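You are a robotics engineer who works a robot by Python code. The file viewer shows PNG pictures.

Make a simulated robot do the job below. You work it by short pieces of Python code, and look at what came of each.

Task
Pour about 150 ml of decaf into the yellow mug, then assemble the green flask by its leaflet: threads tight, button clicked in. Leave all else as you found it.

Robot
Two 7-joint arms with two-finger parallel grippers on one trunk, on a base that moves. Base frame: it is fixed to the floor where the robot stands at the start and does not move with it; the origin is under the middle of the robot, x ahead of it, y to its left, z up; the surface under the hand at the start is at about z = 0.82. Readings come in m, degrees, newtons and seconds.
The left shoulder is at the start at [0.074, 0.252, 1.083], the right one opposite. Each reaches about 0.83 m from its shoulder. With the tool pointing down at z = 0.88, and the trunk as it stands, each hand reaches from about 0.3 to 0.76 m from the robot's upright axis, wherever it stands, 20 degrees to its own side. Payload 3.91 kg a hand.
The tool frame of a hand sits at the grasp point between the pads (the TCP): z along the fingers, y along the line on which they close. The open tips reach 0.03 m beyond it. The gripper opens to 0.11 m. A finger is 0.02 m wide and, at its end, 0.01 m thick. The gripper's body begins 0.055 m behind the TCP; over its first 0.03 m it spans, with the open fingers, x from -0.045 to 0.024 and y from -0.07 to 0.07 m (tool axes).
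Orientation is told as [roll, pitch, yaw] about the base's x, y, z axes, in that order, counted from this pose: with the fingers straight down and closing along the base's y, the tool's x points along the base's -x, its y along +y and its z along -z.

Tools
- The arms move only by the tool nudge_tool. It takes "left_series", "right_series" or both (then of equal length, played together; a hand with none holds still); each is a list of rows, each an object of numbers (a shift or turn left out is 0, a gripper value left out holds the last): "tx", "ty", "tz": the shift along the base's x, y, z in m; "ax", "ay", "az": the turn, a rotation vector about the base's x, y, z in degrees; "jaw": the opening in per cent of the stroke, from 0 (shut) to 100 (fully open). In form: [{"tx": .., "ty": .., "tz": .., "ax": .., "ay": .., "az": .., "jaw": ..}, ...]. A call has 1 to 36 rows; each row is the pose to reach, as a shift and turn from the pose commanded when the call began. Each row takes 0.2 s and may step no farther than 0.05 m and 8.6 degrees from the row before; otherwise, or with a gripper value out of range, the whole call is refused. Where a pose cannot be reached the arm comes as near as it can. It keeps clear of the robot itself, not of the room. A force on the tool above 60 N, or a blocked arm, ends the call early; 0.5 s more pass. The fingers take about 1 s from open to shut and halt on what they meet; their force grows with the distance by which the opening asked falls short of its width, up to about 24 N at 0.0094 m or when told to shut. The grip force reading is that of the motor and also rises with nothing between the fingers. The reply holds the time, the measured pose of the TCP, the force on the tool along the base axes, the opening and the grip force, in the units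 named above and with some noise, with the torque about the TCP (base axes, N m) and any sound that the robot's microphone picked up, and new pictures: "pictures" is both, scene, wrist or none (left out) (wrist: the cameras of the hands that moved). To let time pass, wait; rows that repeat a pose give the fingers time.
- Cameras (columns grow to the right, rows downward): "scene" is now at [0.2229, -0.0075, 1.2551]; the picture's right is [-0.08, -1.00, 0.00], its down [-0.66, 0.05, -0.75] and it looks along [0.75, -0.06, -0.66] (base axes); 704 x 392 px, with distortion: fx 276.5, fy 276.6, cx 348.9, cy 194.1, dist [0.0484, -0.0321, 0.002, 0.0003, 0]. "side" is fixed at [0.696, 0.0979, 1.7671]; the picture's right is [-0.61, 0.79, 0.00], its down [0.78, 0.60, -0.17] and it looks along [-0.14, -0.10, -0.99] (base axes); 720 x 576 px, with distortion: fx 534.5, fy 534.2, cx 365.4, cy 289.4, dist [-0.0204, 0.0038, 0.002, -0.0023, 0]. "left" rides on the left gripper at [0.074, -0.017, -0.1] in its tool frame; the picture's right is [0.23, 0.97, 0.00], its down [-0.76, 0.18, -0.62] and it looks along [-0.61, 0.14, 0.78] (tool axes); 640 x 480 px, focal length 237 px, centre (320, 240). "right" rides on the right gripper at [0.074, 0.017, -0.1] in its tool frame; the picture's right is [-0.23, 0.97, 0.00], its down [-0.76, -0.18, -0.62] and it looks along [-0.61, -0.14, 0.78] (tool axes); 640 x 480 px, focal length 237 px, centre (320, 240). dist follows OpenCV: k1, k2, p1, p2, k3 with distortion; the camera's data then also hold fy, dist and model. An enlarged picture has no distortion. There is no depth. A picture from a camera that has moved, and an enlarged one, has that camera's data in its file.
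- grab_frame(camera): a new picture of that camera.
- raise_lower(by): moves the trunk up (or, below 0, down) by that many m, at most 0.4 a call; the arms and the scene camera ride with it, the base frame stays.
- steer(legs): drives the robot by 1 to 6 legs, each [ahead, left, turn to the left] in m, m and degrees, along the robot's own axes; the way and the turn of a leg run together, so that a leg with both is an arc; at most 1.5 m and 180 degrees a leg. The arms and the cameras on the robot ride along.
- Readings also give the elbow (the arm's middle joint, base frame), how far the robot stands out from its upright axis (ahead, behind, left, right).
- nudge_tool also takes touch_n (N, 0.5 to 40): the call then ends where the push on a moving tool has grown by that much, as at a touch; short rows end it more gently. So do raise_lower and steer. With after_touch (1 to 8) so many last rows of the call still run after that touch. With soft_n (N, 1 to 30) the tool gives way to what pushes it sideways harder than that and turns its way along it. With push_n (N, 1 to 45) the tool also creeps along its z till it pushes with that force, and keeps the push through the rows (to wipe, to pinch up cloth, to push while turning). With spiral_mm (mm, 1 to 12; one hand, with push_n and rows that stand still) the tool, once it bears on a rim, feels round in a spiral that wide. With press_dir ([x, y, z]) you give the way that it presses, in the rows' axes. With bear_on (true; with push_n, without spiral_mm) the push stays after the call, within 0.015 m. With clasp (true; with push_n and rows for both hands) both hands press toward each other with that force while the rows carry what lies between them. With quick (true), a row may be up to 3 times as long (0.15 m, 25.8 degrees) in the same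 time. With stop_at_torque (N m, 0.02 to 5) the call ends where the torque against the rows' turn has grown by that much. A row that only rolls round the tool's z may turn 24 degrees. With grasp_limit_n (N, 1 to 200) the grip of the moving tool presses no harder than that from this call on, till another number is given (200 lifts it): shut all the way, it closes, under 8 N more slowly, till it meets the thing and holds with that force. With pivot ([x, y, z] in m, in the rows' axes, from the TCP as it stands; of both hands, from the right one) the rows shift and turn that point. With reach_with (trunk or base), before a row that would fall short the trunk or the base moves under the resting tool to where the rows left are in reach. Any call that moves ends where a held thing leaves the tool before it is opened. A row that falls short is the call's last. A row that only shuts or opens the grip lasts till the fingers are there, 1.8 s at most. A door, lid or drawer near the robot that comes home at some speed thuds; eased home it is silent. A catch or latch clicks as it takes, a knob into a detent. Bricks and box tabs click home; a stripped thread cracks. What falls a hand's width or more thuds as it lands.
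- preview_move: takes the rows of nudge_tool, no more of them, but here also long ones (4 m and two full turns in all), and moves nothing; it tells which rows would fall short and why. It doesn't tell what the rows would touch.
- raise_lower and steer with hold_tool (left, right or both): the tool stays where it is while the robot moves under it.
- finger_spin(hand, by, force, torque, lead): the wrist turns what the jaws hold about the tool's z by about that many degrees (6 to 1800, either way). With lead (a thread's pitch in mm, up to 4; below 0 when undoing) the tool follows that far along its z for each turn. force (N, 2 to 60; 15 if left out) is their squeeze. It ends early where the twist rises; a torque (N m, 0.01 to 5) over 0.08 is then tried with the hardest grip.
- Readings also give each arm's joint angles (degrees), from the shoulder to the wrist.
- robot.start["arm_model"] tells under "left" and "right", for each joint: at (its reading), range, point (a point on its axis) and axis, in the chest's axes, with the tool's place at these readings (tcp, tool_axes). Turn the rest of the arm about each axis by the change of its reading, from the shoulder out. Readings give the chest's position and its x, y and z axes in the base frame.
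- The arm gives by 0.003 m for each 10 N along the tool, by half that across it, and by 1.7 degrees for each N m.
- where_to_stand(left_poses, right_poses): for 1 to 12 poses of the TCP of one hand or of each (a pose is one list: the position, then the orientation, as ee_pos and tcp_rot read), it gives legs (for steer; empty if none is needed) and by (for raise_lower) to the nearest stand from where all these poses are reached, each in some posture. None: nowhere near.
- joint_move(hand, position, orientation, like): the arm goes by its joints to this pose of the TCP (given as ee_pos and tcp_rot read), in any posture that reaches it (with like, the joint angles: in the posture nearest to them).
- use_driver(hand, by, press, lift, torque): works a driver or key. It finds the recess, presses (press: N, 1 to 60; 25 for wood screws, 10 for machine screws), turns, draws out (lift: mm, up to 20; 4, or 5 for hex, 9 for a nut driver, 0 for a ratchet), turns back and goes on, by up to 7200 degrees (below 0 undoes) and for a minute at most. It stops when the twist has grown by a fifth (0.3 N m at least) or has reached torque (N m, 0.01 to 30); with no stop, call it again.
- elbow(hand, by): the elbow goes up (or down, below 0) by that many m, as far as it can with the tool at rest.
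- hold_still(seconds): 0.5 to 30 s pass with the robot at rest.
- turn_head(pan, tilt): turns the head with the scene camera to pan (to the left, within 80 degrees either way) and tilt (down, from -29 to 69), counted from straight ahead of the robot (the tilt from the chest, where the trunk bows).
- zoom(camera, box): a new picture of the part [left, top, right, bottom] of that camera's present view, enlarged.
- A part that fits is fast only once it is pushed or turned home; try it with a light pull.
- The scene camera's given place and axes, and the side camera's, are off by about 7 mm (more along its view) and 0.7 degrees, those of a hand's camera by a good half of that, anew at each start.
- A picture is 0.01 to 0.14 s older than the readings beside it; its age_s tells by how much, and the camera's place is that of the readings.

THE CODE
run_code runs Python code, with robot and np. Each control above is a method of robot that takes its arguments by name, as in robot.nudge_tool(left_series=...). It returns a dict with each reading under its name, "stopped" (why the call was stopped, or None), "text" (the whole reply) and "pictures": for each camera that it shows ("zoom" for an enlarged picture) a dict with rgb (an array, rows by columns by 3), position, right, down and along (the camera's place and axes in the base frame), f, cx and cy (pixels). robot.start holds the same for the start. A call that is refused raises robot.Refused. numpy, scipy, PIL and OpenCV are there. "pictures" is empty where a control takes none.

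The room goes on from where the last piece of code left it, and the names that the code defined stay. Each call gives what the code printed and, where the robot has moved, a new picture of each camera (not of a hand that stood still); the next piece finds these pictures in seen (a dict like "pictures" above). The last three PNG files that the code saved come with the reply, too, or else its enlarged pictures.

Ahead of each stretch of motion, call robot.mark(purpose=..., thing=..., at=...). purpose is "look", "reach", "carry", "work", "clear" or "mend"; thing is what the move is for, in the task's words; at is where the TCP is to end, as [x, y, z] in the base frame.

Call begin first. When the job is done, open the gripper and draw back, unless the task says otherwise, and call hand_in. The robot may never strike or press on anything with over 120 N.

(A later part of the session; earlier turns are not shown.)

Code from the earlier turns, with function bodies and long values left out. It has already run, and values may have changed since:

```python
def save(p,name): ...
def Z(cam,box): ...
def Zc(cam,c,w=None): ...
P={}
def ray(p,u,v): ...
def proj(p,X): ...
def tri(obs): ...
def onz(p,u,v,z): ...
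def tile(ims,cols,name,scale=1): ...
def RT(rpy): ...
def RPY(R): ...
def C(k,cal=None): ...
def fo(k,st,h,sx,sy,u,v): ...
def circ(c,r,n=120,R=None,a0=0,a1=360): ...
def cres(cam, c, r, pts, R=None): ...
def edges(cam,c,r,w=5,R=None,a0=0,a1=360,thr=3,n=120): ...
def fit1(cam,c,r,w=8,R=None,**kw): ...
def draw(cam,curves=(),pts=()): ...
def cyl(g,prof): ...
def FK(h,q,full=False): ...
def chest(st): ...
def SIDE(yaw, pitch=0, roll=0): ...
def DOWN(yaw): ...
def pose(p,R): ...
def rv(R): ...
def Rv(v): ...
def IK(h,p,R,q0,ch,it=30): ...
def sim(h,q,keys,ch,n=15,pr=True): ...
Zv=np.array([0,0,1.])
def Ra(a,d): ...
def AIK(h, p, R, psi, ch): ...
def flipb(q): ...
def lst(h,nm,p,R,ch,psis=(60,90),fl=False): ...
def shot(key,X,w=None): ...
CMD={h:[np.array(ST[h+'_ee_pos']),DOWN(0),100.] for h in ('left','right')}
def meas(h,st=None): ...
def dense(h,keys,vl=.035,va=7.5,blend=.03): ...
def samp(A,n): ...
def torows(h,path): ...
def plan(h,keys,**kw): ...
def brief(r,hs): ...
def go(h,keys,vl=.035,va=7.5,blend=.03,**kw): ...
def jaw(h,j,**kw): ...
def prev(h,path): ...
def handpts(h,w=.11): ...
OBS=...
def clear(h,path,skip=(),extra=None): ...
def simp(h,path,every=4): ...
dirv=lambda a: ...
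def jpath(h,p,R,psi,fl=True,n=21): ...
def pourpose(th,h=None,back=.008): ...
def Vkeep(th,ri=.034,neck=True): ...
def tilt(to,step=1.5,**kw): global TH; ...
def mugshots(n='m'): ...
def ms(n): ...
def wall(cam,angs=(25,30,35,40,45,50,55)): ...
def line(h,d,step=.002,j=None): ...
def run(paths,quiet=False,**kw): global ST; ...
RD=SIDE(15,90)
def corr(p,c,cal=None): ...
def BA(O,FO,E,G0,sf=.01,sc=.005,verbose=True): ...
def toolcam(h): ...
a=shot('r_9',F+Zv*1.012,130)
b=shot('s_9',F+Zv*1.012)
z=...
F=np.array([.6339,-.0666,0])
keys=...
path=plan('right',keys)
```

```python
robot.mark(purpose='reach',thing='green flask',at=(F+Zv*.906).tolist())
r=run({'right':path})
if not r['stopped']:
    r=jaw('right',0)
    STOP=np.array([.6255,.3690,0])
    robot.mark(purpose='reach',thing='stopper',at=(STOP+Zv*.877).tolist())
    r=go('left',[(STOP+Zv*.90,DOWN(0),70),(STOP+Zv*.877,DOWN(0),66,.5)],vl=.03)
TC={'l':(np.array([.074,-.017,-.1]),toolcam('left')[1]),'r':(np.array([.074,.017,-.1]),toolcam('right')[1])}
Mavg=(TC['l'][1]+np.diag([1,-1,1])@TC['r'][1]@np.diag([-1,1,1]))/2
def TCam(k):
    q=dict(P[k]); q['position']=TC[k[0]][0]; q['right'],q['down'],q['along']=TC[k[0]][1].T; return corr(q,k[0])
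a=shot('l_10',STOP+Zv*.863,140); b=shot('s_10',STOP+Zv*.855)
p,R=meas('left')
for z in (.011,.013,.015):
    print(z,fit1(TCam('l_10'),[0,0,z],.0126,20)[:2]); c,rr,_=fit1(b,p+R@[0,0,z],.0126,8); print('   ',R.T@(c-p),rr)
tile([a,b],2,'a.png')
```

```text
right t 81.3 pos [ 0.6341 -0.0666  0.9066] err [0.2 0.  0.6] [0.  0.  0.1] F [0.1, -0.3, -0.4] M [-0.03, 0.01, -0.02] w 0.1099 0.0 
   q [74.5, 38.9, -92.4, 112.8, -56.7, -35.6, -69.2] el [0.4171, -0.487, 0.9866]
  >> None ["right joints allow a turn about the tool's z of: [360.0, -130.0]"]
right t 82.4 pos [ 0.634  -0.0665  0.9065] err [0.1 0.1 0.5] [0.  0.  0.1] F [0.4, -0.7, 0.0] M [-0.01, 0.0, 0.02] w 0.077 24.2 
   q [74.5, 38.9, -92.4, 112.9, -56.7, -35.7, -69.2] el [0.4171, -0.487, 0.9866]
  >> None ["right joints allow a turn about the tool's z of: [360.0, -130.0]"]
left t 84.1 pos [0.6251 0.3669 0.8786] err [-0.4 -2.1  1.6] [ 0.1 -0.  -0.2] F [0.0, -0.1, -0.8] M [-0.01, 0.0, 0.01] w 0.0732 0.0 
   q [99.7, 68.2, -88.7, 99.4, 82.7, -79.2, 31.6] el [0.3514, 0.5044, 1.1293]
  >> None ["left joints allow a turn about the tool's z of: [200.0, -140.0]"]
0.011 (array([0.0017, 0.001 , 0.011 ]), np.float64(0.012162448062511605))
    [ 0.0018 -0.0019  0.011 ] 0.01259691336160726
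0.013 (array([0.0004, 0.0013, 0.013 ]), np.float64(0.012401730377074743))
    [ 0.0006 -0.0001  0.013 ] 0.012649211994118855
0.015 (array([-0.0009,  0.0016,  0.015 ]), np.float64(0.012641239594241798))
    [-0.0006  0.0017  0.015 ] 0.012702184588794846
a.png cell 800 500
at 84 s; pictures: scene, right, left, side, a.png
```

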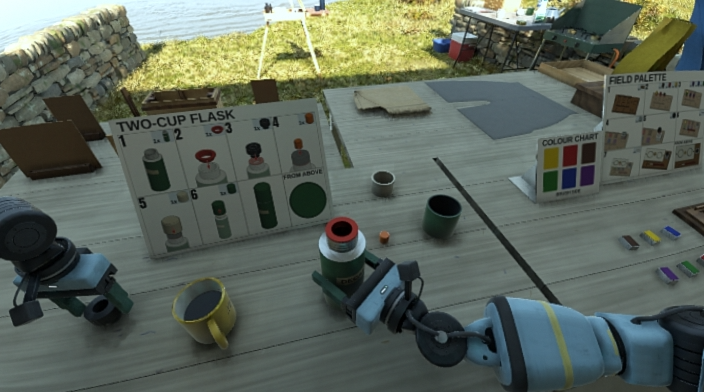

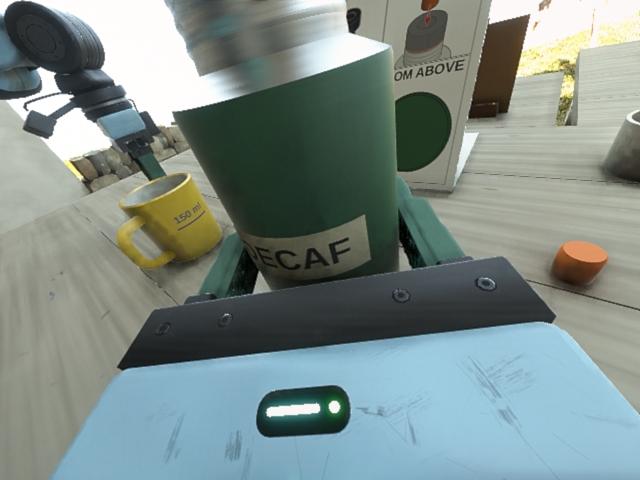

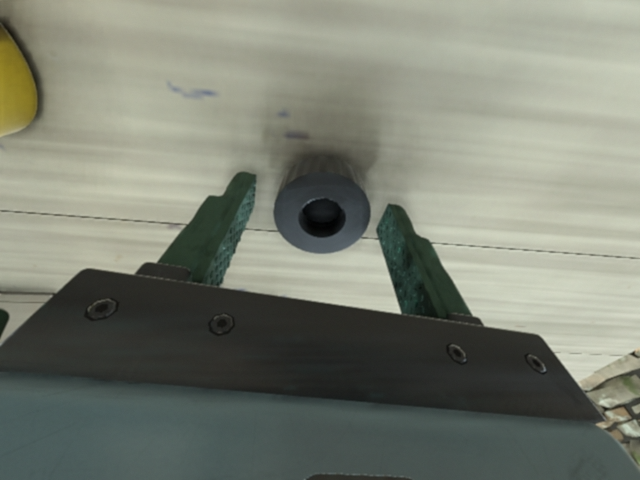

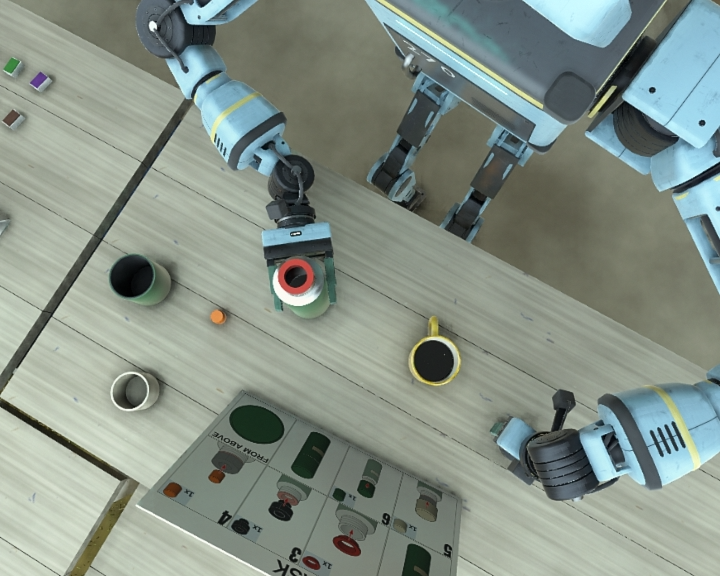

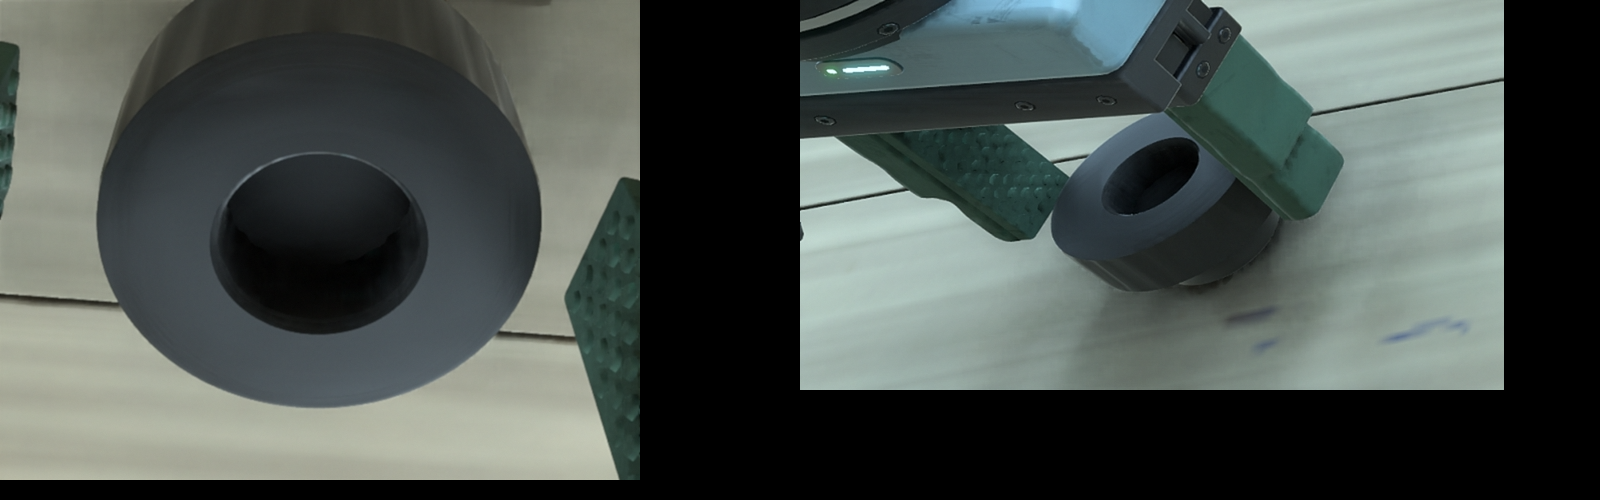

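```python
r=jaw('left',0)
OBS.pop('stop')
LD=DOWN(0); tgt=F+Zv*1.078-LD@[-.0008,0,0]
keys=[(STOP+Zv*.95,LD),([.628,.22,1.06],LD),(tgt+[0,.04,.022],LD),(tgt+Zv*.012,LD),(tgt,LD,None,.4)]
path=plan('left',keys); clear('left',[(p,R,46) for p,R,j in path[1:]],extra=circ([0,0,.0575],.016,20)); simp('left',path,3)
robot.mark(purpose='carry',thing='stopper',at=(F+Zv*1.058).tolist())
r=run({'left':path})
def stopcheck():
    p,R=meas('left')
    a=shot('l_11',p+R@[0,0,.035],170); b=shot('s_11',F+Zv*1.03,140)
    c,rr,_=fit1(TCam('l_11'),[0,0,.015],.0126,15); print('in hand',c,rr)
    c1,rr,_=fit1(b,p+R@c,.0126,8); print('scene stopper top',c1,rr)
    c2,rr,_=fit1(b,F+Zv*1.014,.0258,4,a0=110,a1=250); print('scene ring',c2,rr)
    tile([a,b,draw(a,[circ(F+Zv*1.014,.0258,50)]),draw(b,[circ(c1,.0126,40),circ(c1-Zv*.0425,.016,40),circ(c2,.0167,50),circ(c2,.0258,50)])],2,'a.png')
stopcheck()
```

```text
left t 85.2 pos [0.6251 0.3668 0.8787] err [-0.4 -2.2  1.7] [-0.  -0.1 -0.2] F [0.1, -0.8, 0.1] M [0.0, -0.03, 0.0] w 0.0504 24.2 
   q [99.7, 68.3, -88.7, 99.4, 82.7, -79.2, 31.6] el [0.3514, 0.5044, 1.1293]
  >> None ["left joints allow a turn about the tool's z of: [200.0, -140.0]"]
{'table': (0.037, 0), 'flask': (0.035, 17), 'neck': (0.005, 17)}
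0 [101.  68. -88.  99.  83. -80.  31.] [0.35 0.5  1.13] 0.0
3 [108.  68. -84. 104.  88. -91.  36.] [0.36 0.5  1.15] 0.0
6 [114.  59. -81. 107.  93. -99.  49.] [0.4  0.47 1.17] 0.0
9 [ 118.   46.  -80.  106.   97. -102.   61.] [0.46 0.42 1.19] 0.0
12 [ 121.   31.  -80.  100.   98. -102.   71.] [0.5  0.35 1.21] 0.0
15 [ 123.   15.  -81.   89.   98. -102.   76.] [0.53 0.26 1.22] 0.0
18 [ 121.    8.  -82.   84.   97. -100.   77.] [0.54 0.22 1.21] 0.0
left t 89.3 pos [ 0.6326 -0.068   1.078 ] err [-0.5 -1.4  0. ] [ 0.1 -0.1 -0.2] F [0.7, 0.1, 0.1] M [0.02, -0.01, 0.02] w 0.0504 24.2 
   q [122.7, 8.3, -83.7, 84.4, 97.9, -98.3, 76.9] el [0.5378, 0.2229, 1.2192]
  >> None ["left joints allow a turn about the tool's z of: [250.0, -120.0]"]
in hand [-0.0008  0.0007  0.015 ] 0.012615488176474733
scene stopper top [ 0.6332 -0.0681  1.063 ] 0.012670140531401523
scene ring [ 0.6355 -0.0666  1.014 ] 0.027171496450995133
a.png cell 800 500
at 89 s; pictures: scene, left, side, a.png
```

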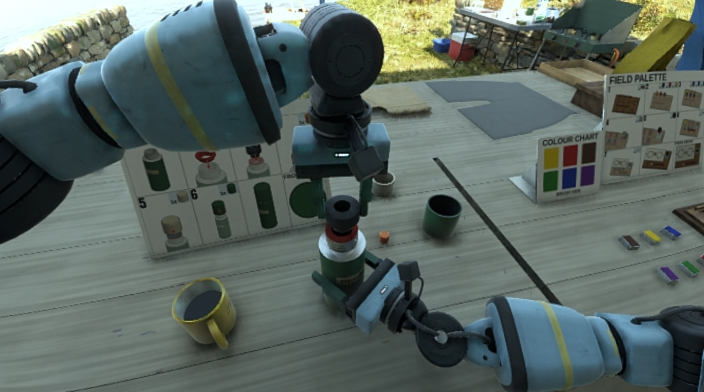

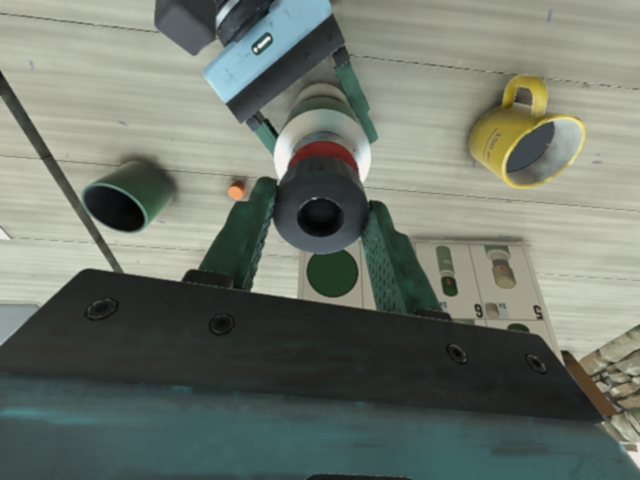

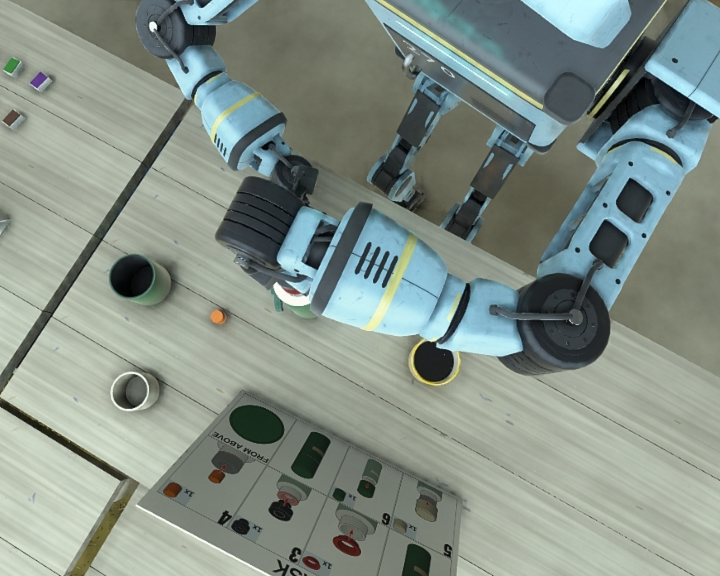

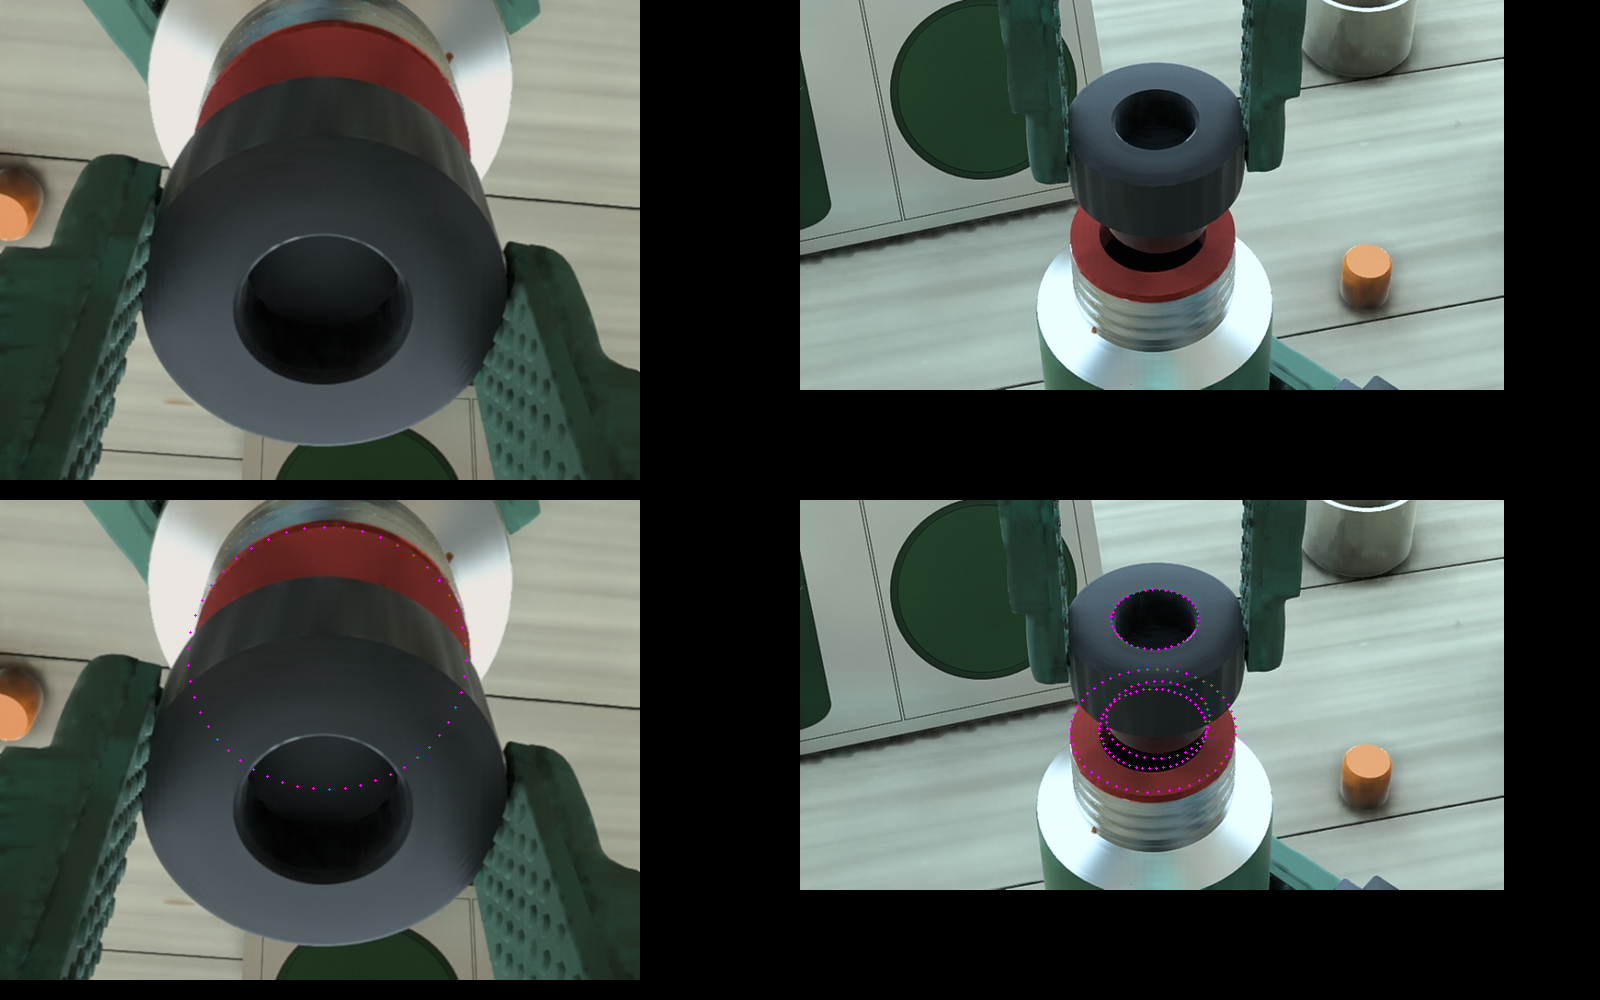

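```python
p0=CMD['left'][0]+[.0005,.0010,-.002]
r=run({'left':[(p0-Zv*.002*i,LD,None) for i in range(16)]},touch_n=5)
CMD['left'][0][:2]=p0[:2]
print(r['right_contact_force'])
stopcheck()
```

```text
left t 92.4 pos [ 0.6331 -0.0682  1.0568] err [-0.3 -2.3 -0.1] [ 0.1 -0.1 -0.2] F [-0.8, 0.0, -0.2] M [-0.03, 0.04, 0.02] w 0.0504 24.4 
   q [120.7, 8.8, -84.6, 85.6, 96.1, -96.9, 77.2] el [0.5371, 0.2223, 1.2061]
  >> stopped in row 13 (left hand): the force on the tool changed by as much as was asked; the commanded pose now lies on the row's line, as far along as the tool got ["left joints allow a turn about the tool's z of: [250.0, -90.0]", "stopped in row 13 (left hand): the force on the tool changed by as much as was asked; the commanded pose now lies on the row's line, as far along as the tool got"]
[1.3, -1.2, 0.1]
in hand [-0.0008  0.0008  0.015 ] 0.012606223779445529
scene stopper top [ 0.6342 -0.0666  1.0418] 0.01268801093562567
scene ring [ 0.6352 -0.0675  1.014 ] 0.026419699598563915
a.png cell 800 500
at 92 s; pictures: scene, right, left, side, a.png
```

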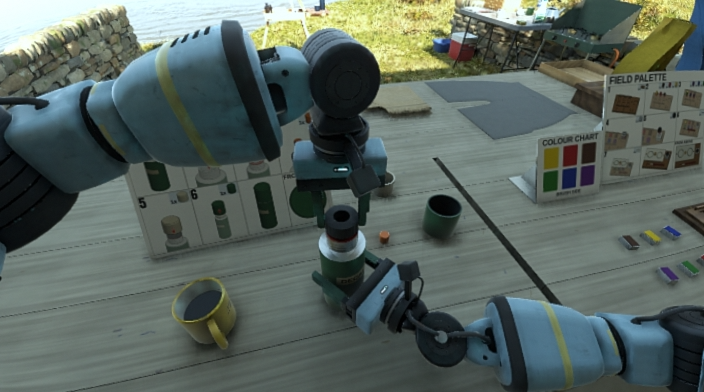

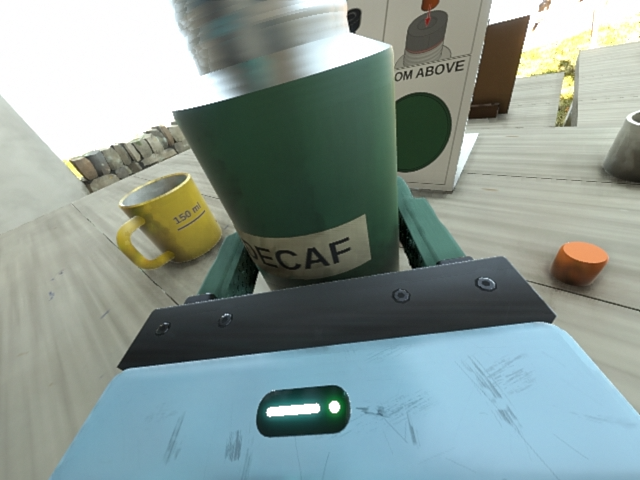

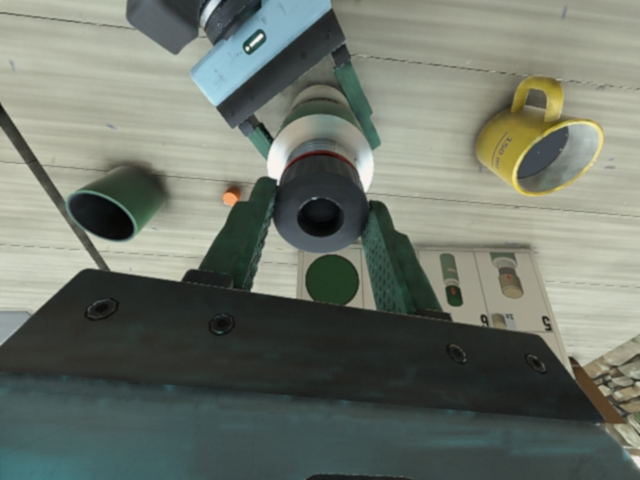

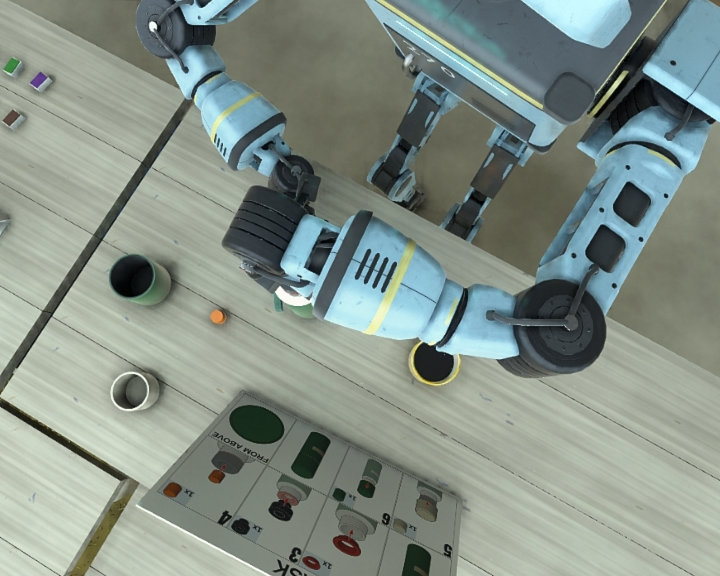

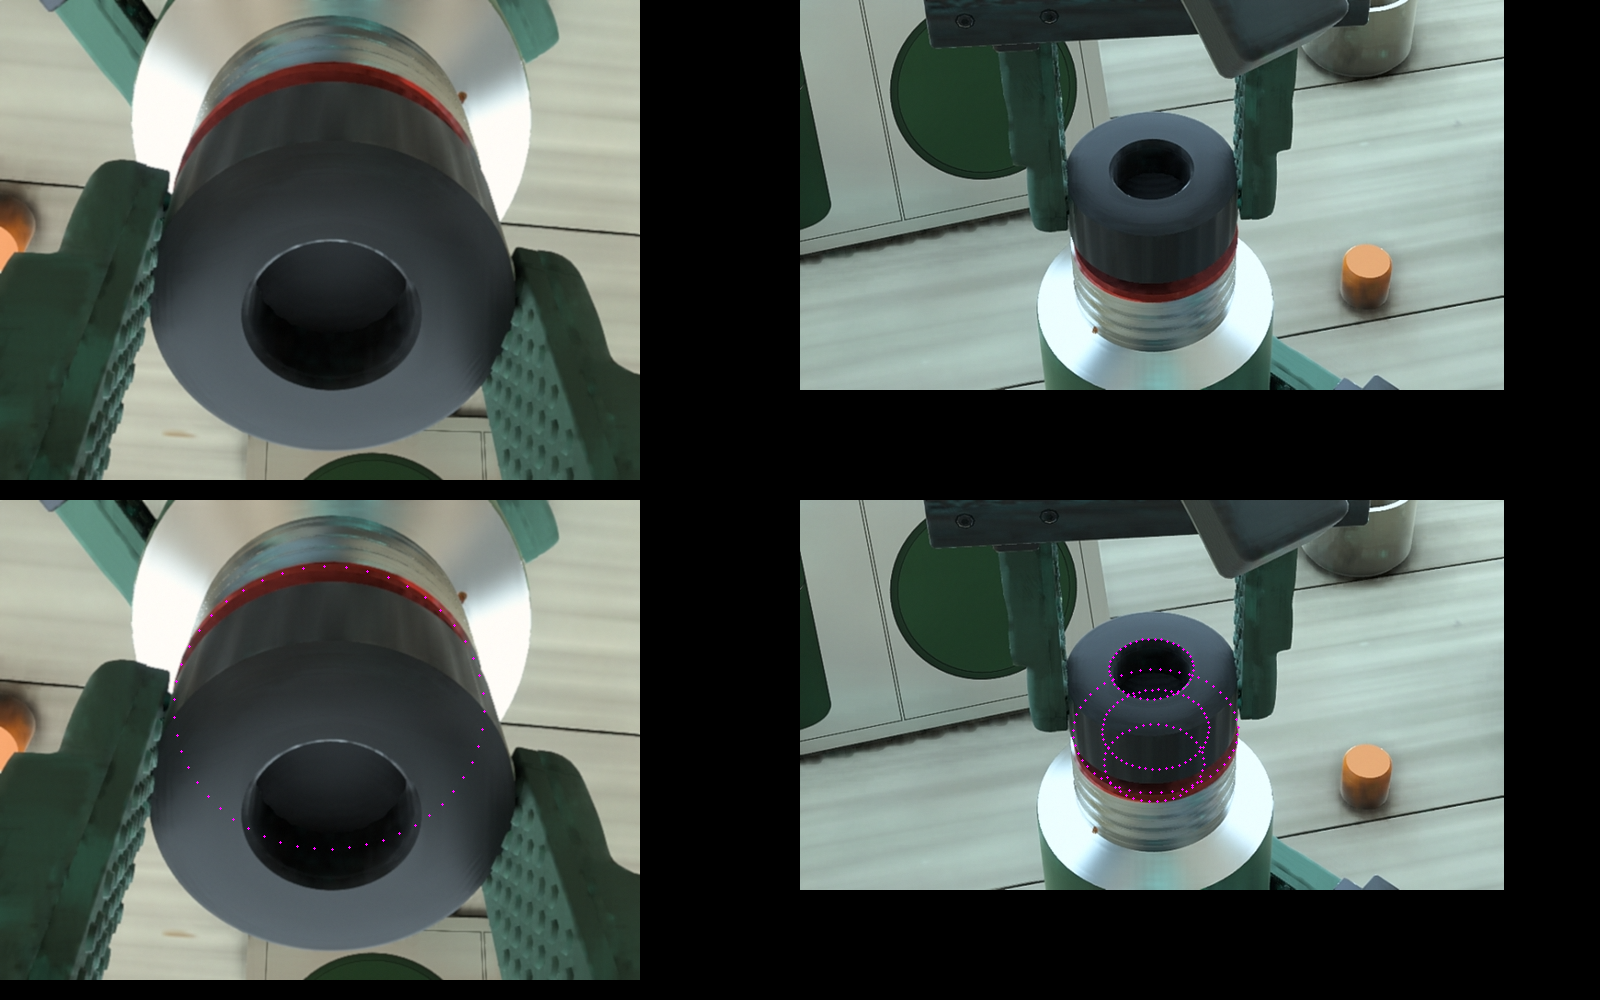

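```python
robot.mark(purpose='work',thing='stopper',at=(F+Zv*1.051).tolist())
ST=robot.finger_spin(hand='left',by=900,force=20,torque=.7,lead=3); print(ST['text'])
b=shot('s_12',F+Zv*1.02); a=shot('l_12',F+Zv*1.02,160); tile([a,b],2,'a.png')
```

```text
t: 120.9
left_ee_pos: [0.6344, -0.0668, 1.0514]
left_tcp_rot: [0.5, -0.5, -78.0]
left_contact_force: [0.2, -0.1, -1.2]
left_mean force: [-0.44, 0.31, -0.02]
left_moment: [0.01, -0.03, 0.0]
left_gripper_width: 0.0645
left_finger_force: 0.0
left_joint angles: [102.1, 3.7, -61.1, 86.3, 74.2, -116.1, -2.3]
left_elbow: [0.5329, 0.1986, 1.1117]
right_ee_pos: [0.6341, -0.0667, 0.9063]
right_tcp_rot: [173.7, 89.8, 38.7]
right_contact_force: [-0.2, -0.8, 0.0]
right_mean force: [0.05, -0.94, -0.06]
right_moment: [0.06, -0.04, -0.01]
right_gripper_width: 0.0763
right_finger_force: 22.1
right_joint angles: [74.4, 38.9, -92.3, 112.8, -57.0, -35.7, -69.1]
right_elbow: [0.4196, -0.4882, 0.9891]
trunk travel left (down, up): [-0.426, 0.088]
robot x, y, heading: [0.1489, -0.0504, -0.0]
stands out: [0.543, 0.28, 0.322, 0.501]
chest position: [0.1874, -0.0499, 1.1732]
chest axes: [[0.9141, 0.0, -0.4055], [0.0, 1.0, 0.0], [0.4055, 0.0, 0.9141]]
head pan, tilt: [-4.8, 41.1]
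fingers rolled: 553.0
strokes: 6
stopped: the twist at the wrist rose to the torque asked for
a.png cell 800 500
at 121 s; pictures: scene, right, left, side, a.png
```

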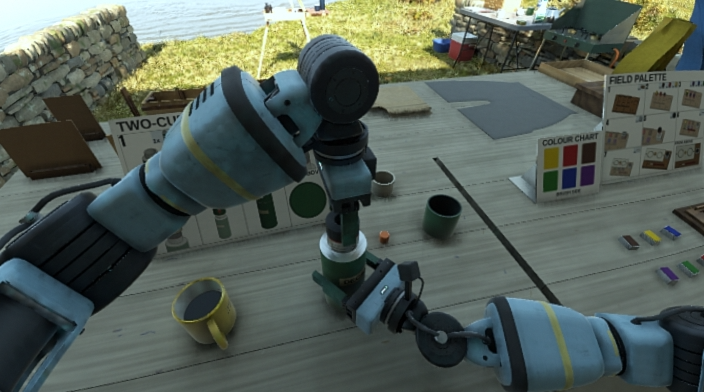

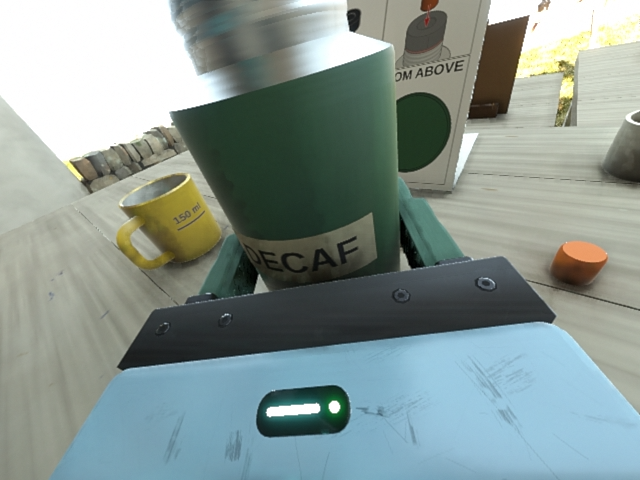

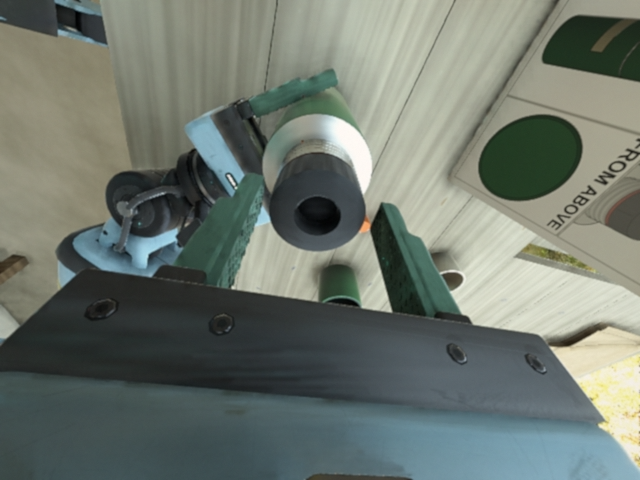

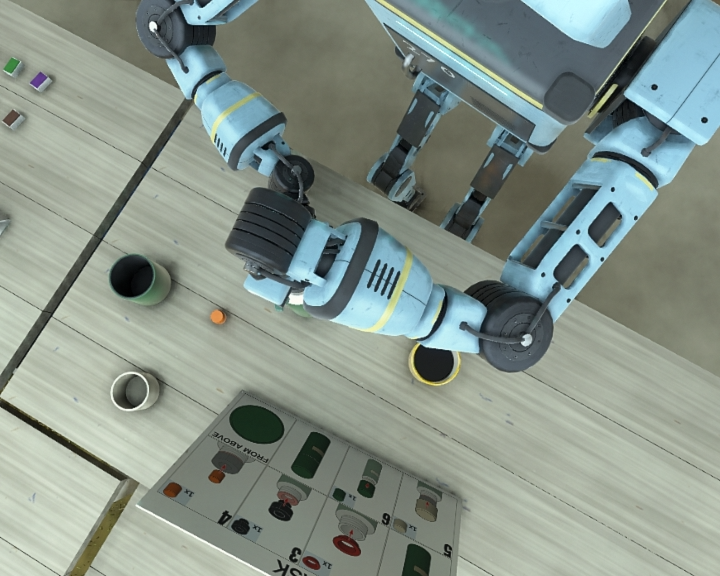

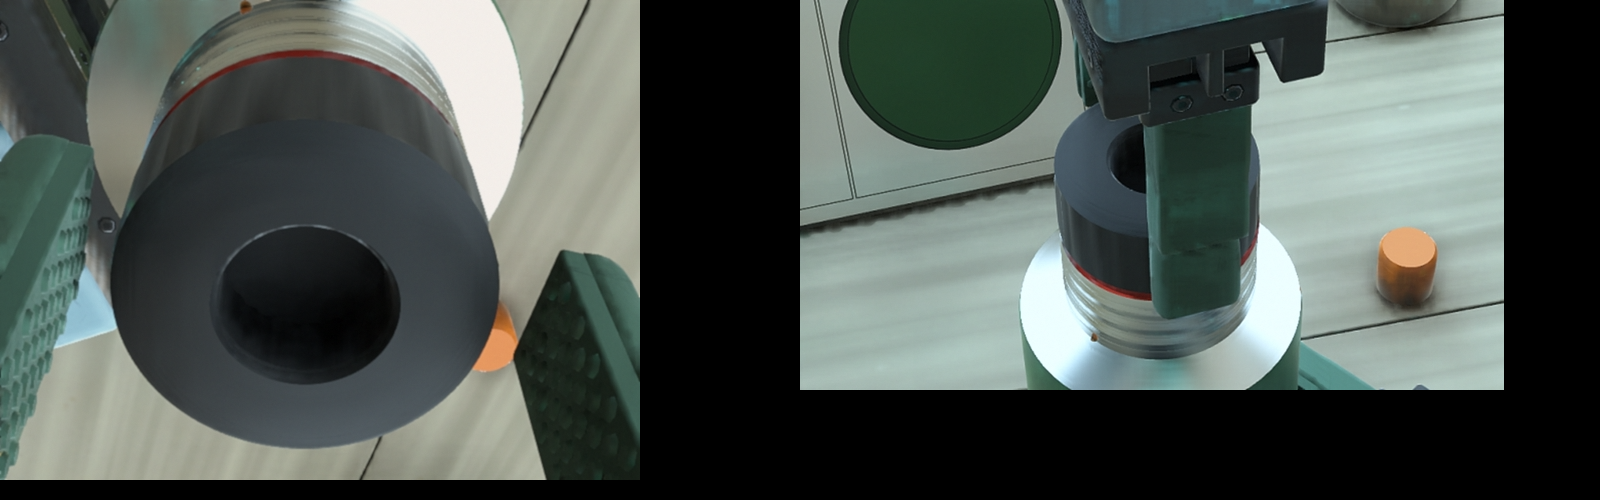

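```python
CMD['left']=[*meas('left'),58.6]
LREST=(np.array([.62,.13,1.09]),Ra([1,0,0],-40)@DOWN(-78))
OBS['neck'][3]=1.037
path=plan('left',[(CMD['left'][0]+[0,.006,.035],DOWN(-78),80),(*LREST,92)]); clear('left',path); simp('left',path,2)
robot.mark(purpose='clear',thing='stopper',at=LREST[0].tolist())
r=run({'left':path})
cam=C('l3_stop'); c,rr,_=fit1(cam,[.6257,.3682,.8637],.0125,8)
for d in (.012,.014,.016,.018,.02): print(d,proj(cam,c+[.012,0.002,-d]))
b=shot('s_13',F+Zv*1.03); t=shot('t_13',F+Zv*1.03); a=shot('l_13',F+Zv*1.03)
for k in (b,t,a): print(fit1(k,F+[.0005,-.001,1.036],.0126,8)[:2])
tile([a,b,t],2,'a.png')
BTN=np.array([.7601,-.1712,0])
keys=[(F+Zv*.925-.075*dirv(45),SIDE(45,10),100),([.63,-.19,.94],SIDE(25,50),100),(BTN+Zv*.90,RD,45)]
CMD['right'][2]=100; path=plan('right',keys); CMD['right'][2]=0; clear('right',path); simp('right',path,2)
```

```text
{'flask': (0.044, 0), 'neck': (0.008, 0)}
0 [ 104.    4.  -63.   86.   77. -115.   -2.] [0.54 0.2  1.12] 0.0
2 [ 105.   11.  -58.   92.   82. -114.   -2.] [0.54 0.24 1.13] 0.0
4 [  97.   25.  -49.  103.   87. -107.   -6.] [0.51 0.32 1.09] 0.0
6 [  87.   37.  -38.  108.   95. -100.  -14.] [0.46 0.39 1.06] 0.0
8 [ 81.  42. -31. 108. 100. -96. -19.] [0.44 0.41 1.05] 0.0
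left t 123.1 pos [0.6202 0.1305 1.0888] err [ 0.2  0.5 -1.2] [-0.1  0.1  0.2] F [-1.1, 0.0, -0.1] M [0.02, 0.01, 0.0] w 0.1007 0.0 
   q [89.8, 49.8, -45.2, 108.8, 106.4, -86.2, -21.3] el [0.4254, 0.4412, 1.0904]
  >> None ["left joints allow a turn about the tool's z of: [150.0, -200.0]"]
0.012 [[301.2067 288.4979]]
0.014 [[301.2657 284.4061]]
0.016 [[301.324  280.3672]]
0.018 [[301.3815 276.3801]]
0.02 [[301.4383 272.4438]]
(array([ 0.6325, -0.068 ,  1.036 ]), np.float64(0.012693616561723171))
(array([ 0.6335, -0.068 ,  1.036 ]), np.float64(0.012168132735352532))
(array([ 0.6308, -0.0649,  1.036 ]), np.float64(0.01267566970626035))
a.png cell 800 600
{'table': (0.032, 0), 'flask': (0.002, 6), 'btn': (0.029, 15), 'neck': (0.015, 6)}
0 [ 75.  41. -93. 115. -54. -36. -72.] [ 0.42 -0.5   0.99] 0.0
2 [ 81.  50. -99. 129. -37. -39. -83.] [ 0.4  -0.54  1.03] 0.0
4 [  93.   52. -104.  134.  -12.  -45.  -93.] [ 0.41 -0.55  1.08] 0.0
6 [ 105.   51. -107.  134.   13.  -52.  -99.] [ 0.43 -0.54  1.12] 0.0
8 [ 115.   49. -109.  130.   37.  -57. -106.] [ 0.45 -0.53  1.16] 0.0
10 [ 120.   41. -110.  116.   61.  -58. -116.] [ 0.48 -0.5   1.18] 0.0
12 [ 120.   30. -110.   95.   83.  -62. -131.] [ 0.51 -0.44  1.19] 0.0
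14 [ 116.   18. -108.   69.   98.  -73. -146.] [ 0.53 -0.38  1.17] 0.0
15 [ 116.   16. -108.   64.   99.  -75. -149.] [ 0.53 -0.37  1.17] 0.0
at 123 s; pictures: scene, right, left, side, a.png
```

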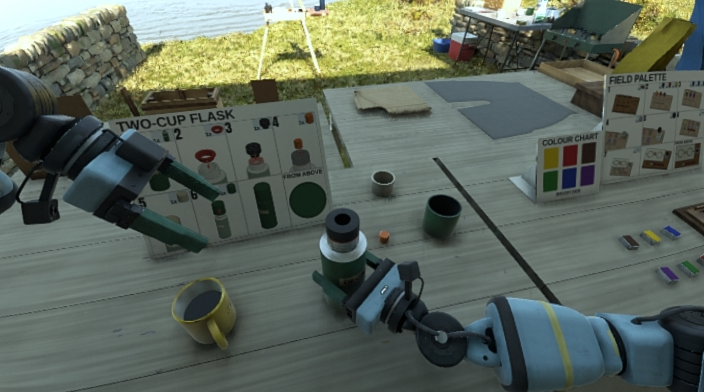

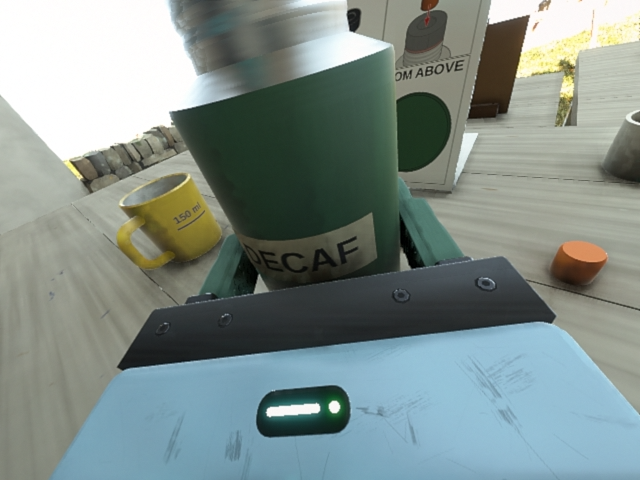

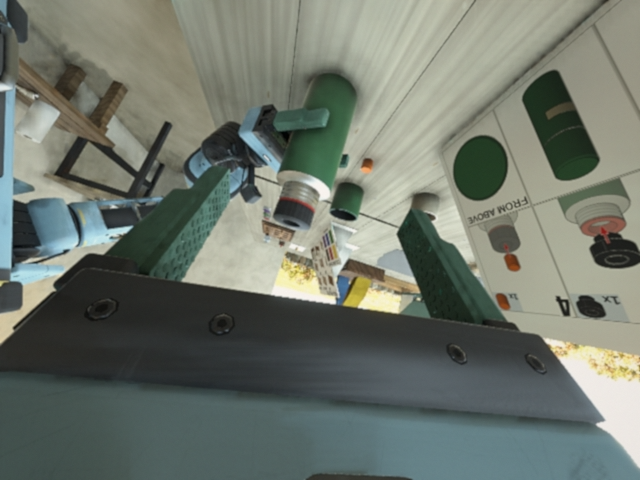

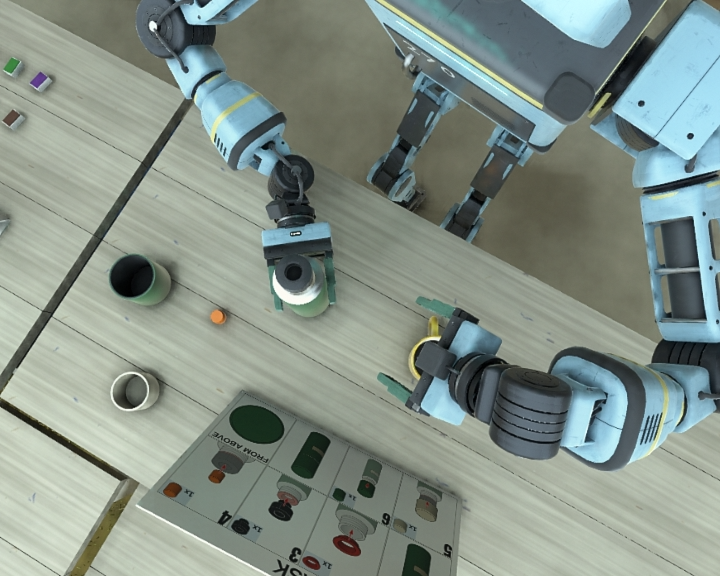

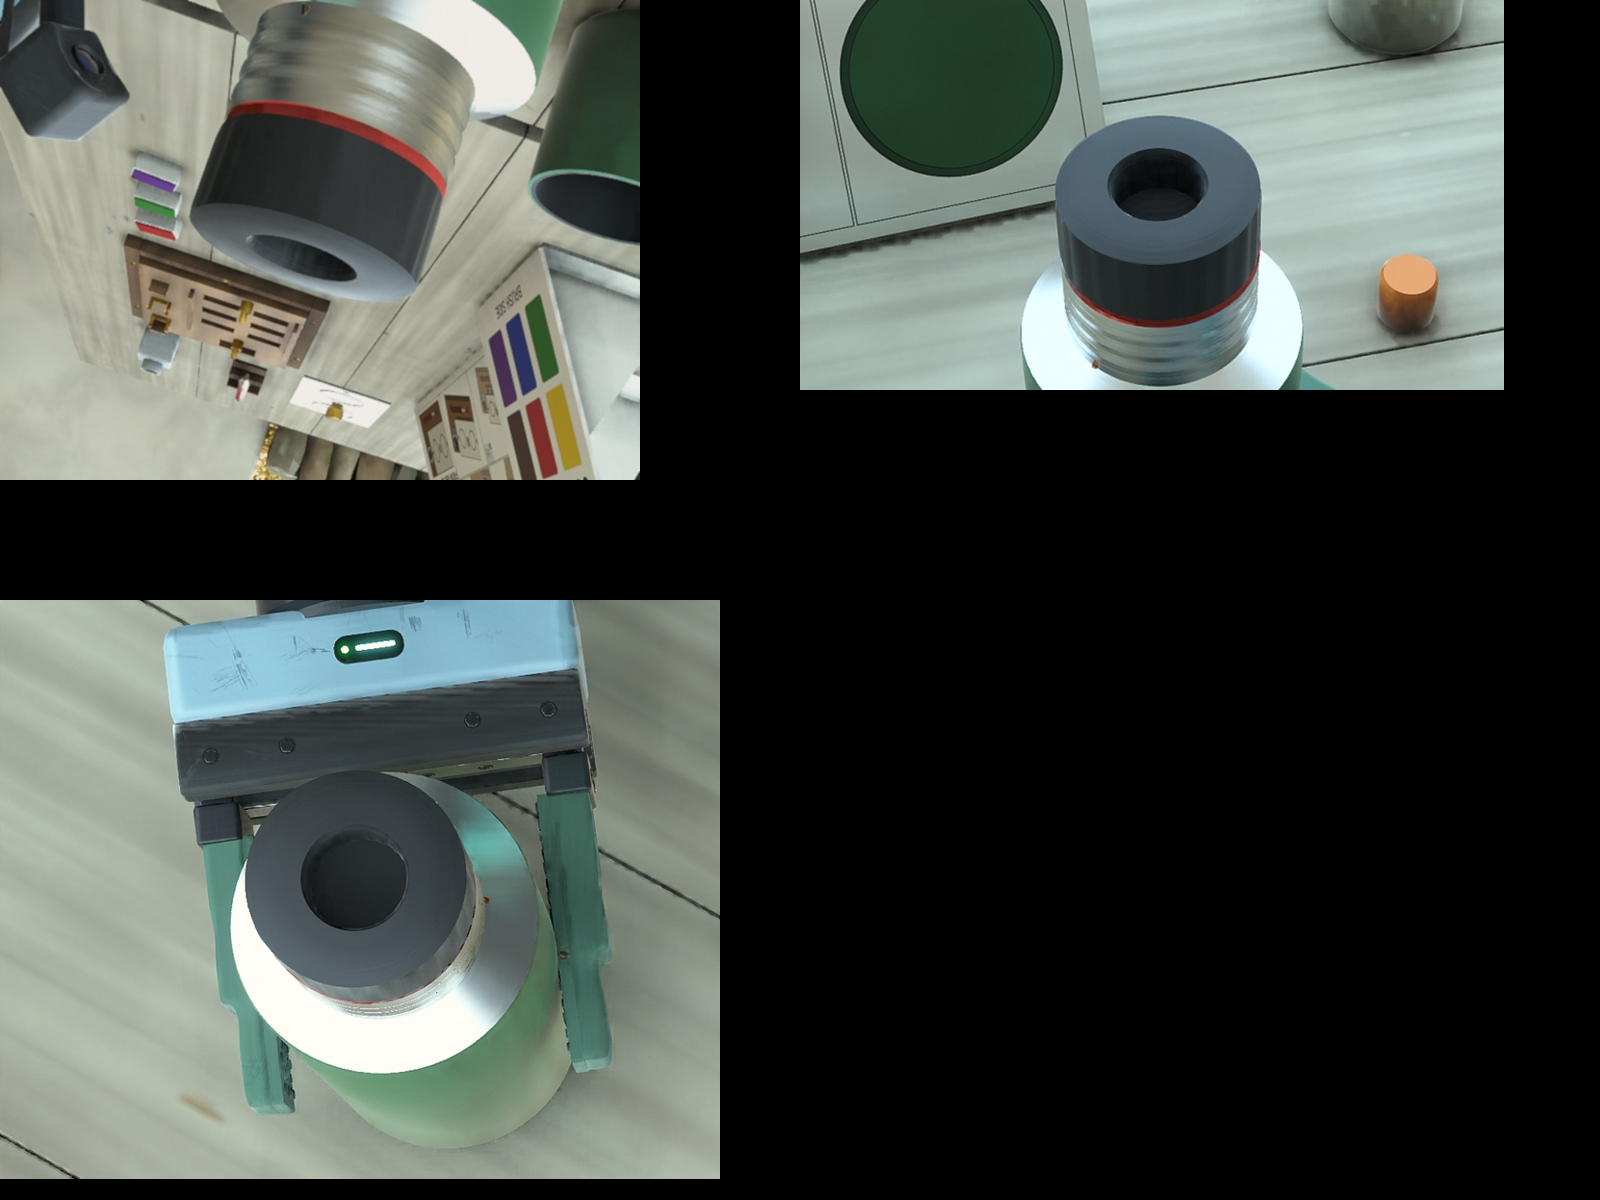

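```python
F=np.array([.6335,-.068,0]); OBS['flask'][:2]=F[:2]; OBS['neck'][:2]=F[:2]
keys=[(F+Zv*.925-.085*dirv(45),SIDE(45,12),100),([.605,-.21,.94],SIDE(30,42),85),([.69,-.21,.93],SIDE(20,70),65),(BTN+Zv*.895,RD,45)]
CMD['right'][2]=100; path=plan('right',keys); CMD['right'][2]=0; clear('right',[(p,R,min(100,j+15)) for p,R,j in path]); simp('right',path,3)
robot.mark(purpose='clear',thing='green flask',at=keys[0][0].tolist())
jaw('right',100,quiet=True)
```

```text
{'table': (0.031, 0), 'flask': (0.016, 0), 'btn': (0.03, 15), 'out': (0.045, 12), 'neck': (0.029, 1)}
0 [ 75.  41. -93. 115. -54. -36. -72.] [ 0.42 -0.5   0.99] 0.0
3 [  87.   54. -102.  134.  -27.  -41.  -88.] [ 0.4  -0.56  1.06] 0.0
6 [ 106.   58. -109.  137.   12.  -49. -102.] [ 0.4  -0.57  1.13] 0.0
9 [ 121.   49. -112.  125.   50.  -54. -114.] [ 0.44 -0.54  1.18] 0.0
12 [ 123.   33. -113.   97.   84.  -61. -132.] [ 0.5  -0.46  1.2 ] 0.0
15 [ 116.   16. -111.   64.  101.  -73. -149.] [ 0.53 -0.36  1.17] 0.0
at 124 s; pictures: scene, right, side
```

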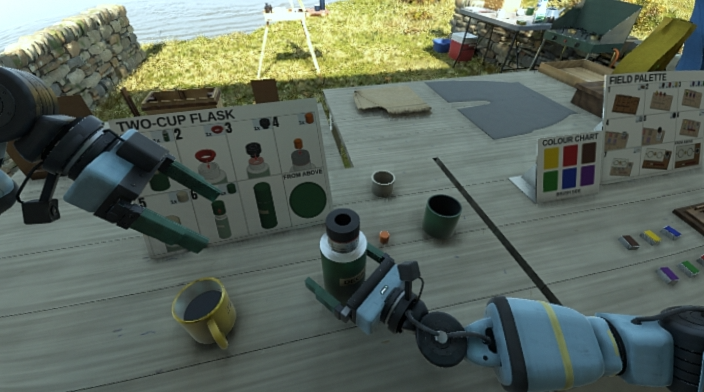

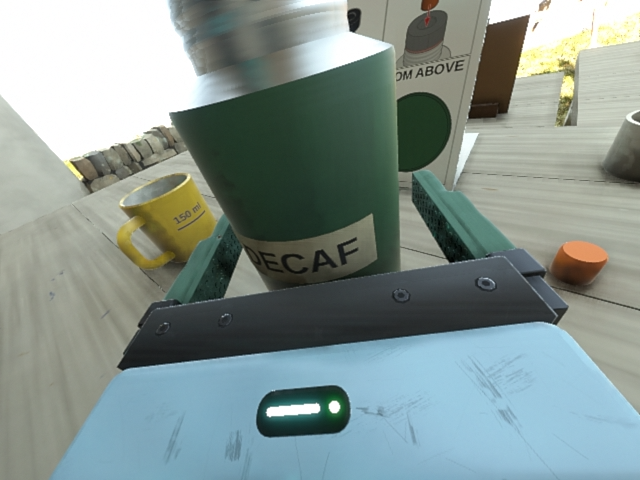

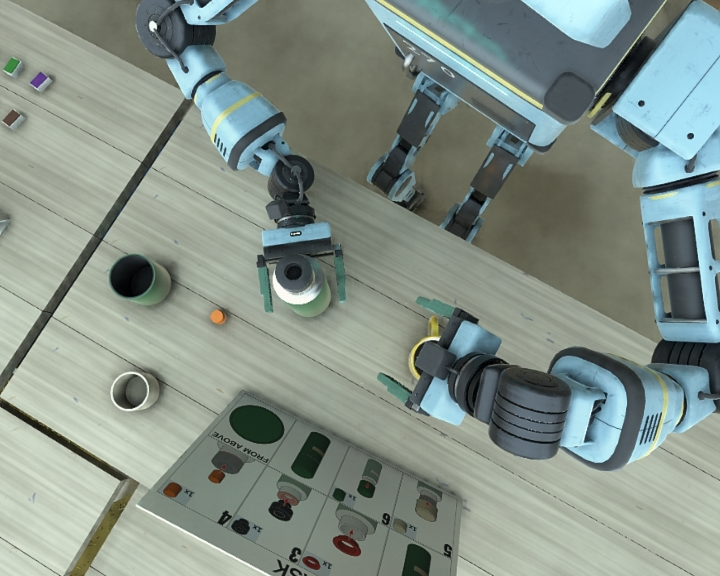

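```python
robot.mark(purpose='reach',thing='button',at=(BTN+Zv*.866).tolist())
r=go('right',keys+[(BTN+Zv*.8665,RD,40,.4)])
p,R=meas('right')
a=shot('r_14',BTN+Zv*.84); b=shot('s_14',BTN+Zv*.84); l=shot('l_14',BTN+Zv*.84)
for z in (.021,.0225,.024):
    print(z,fit1(TCam('r_14'),[0,0,z],.0104,12)[:2]); c,rr,_=fit1(b,p+R@[0,0,z],.0104,5); print('   ',R.T@(c-p),rr)
tile([a,b,l],2,'a.png')
```

```text
right t 128.1 pos [ 0.7597 -0.1708  0.8675] err [-0.4  0.4  1. ] [0.2 0.1 0. ] F [-0.5, 0.1, 0.9] M [0.0, -0.01, -0.01] w 0.0437 0.0 
   q [113.3, 15.1, -110.2, 62.4, 99.3, -71.6, -149.1] el [0.5346, -0.3594, 1.1539]
  >> None ["right joints allow a turn about the tool's z of: [330.0, -20.0]"]
0.021 (array([0.0016, 0.0011, 0.021 ]), np.float64(0.009776980658290519))
    [-0.002  -0.0002  0.021 ] 0.010186831489625514
0.0225 (array([0.0006, 0.0009, 0.0225]), np.float64(0.009898229025314906))
    [-0.0009  0.0005  0.0225] 0.010220373894277069
0.024 (array([-0.0003,  0.0007,  0.024 ]), np.float64(0.01001773581178959))
    [0.0003 0.0011 0.024 ] 0.01024444967549731
a.png cell 800 500
at 128 s; pictures: scene, right, side, a.png
```

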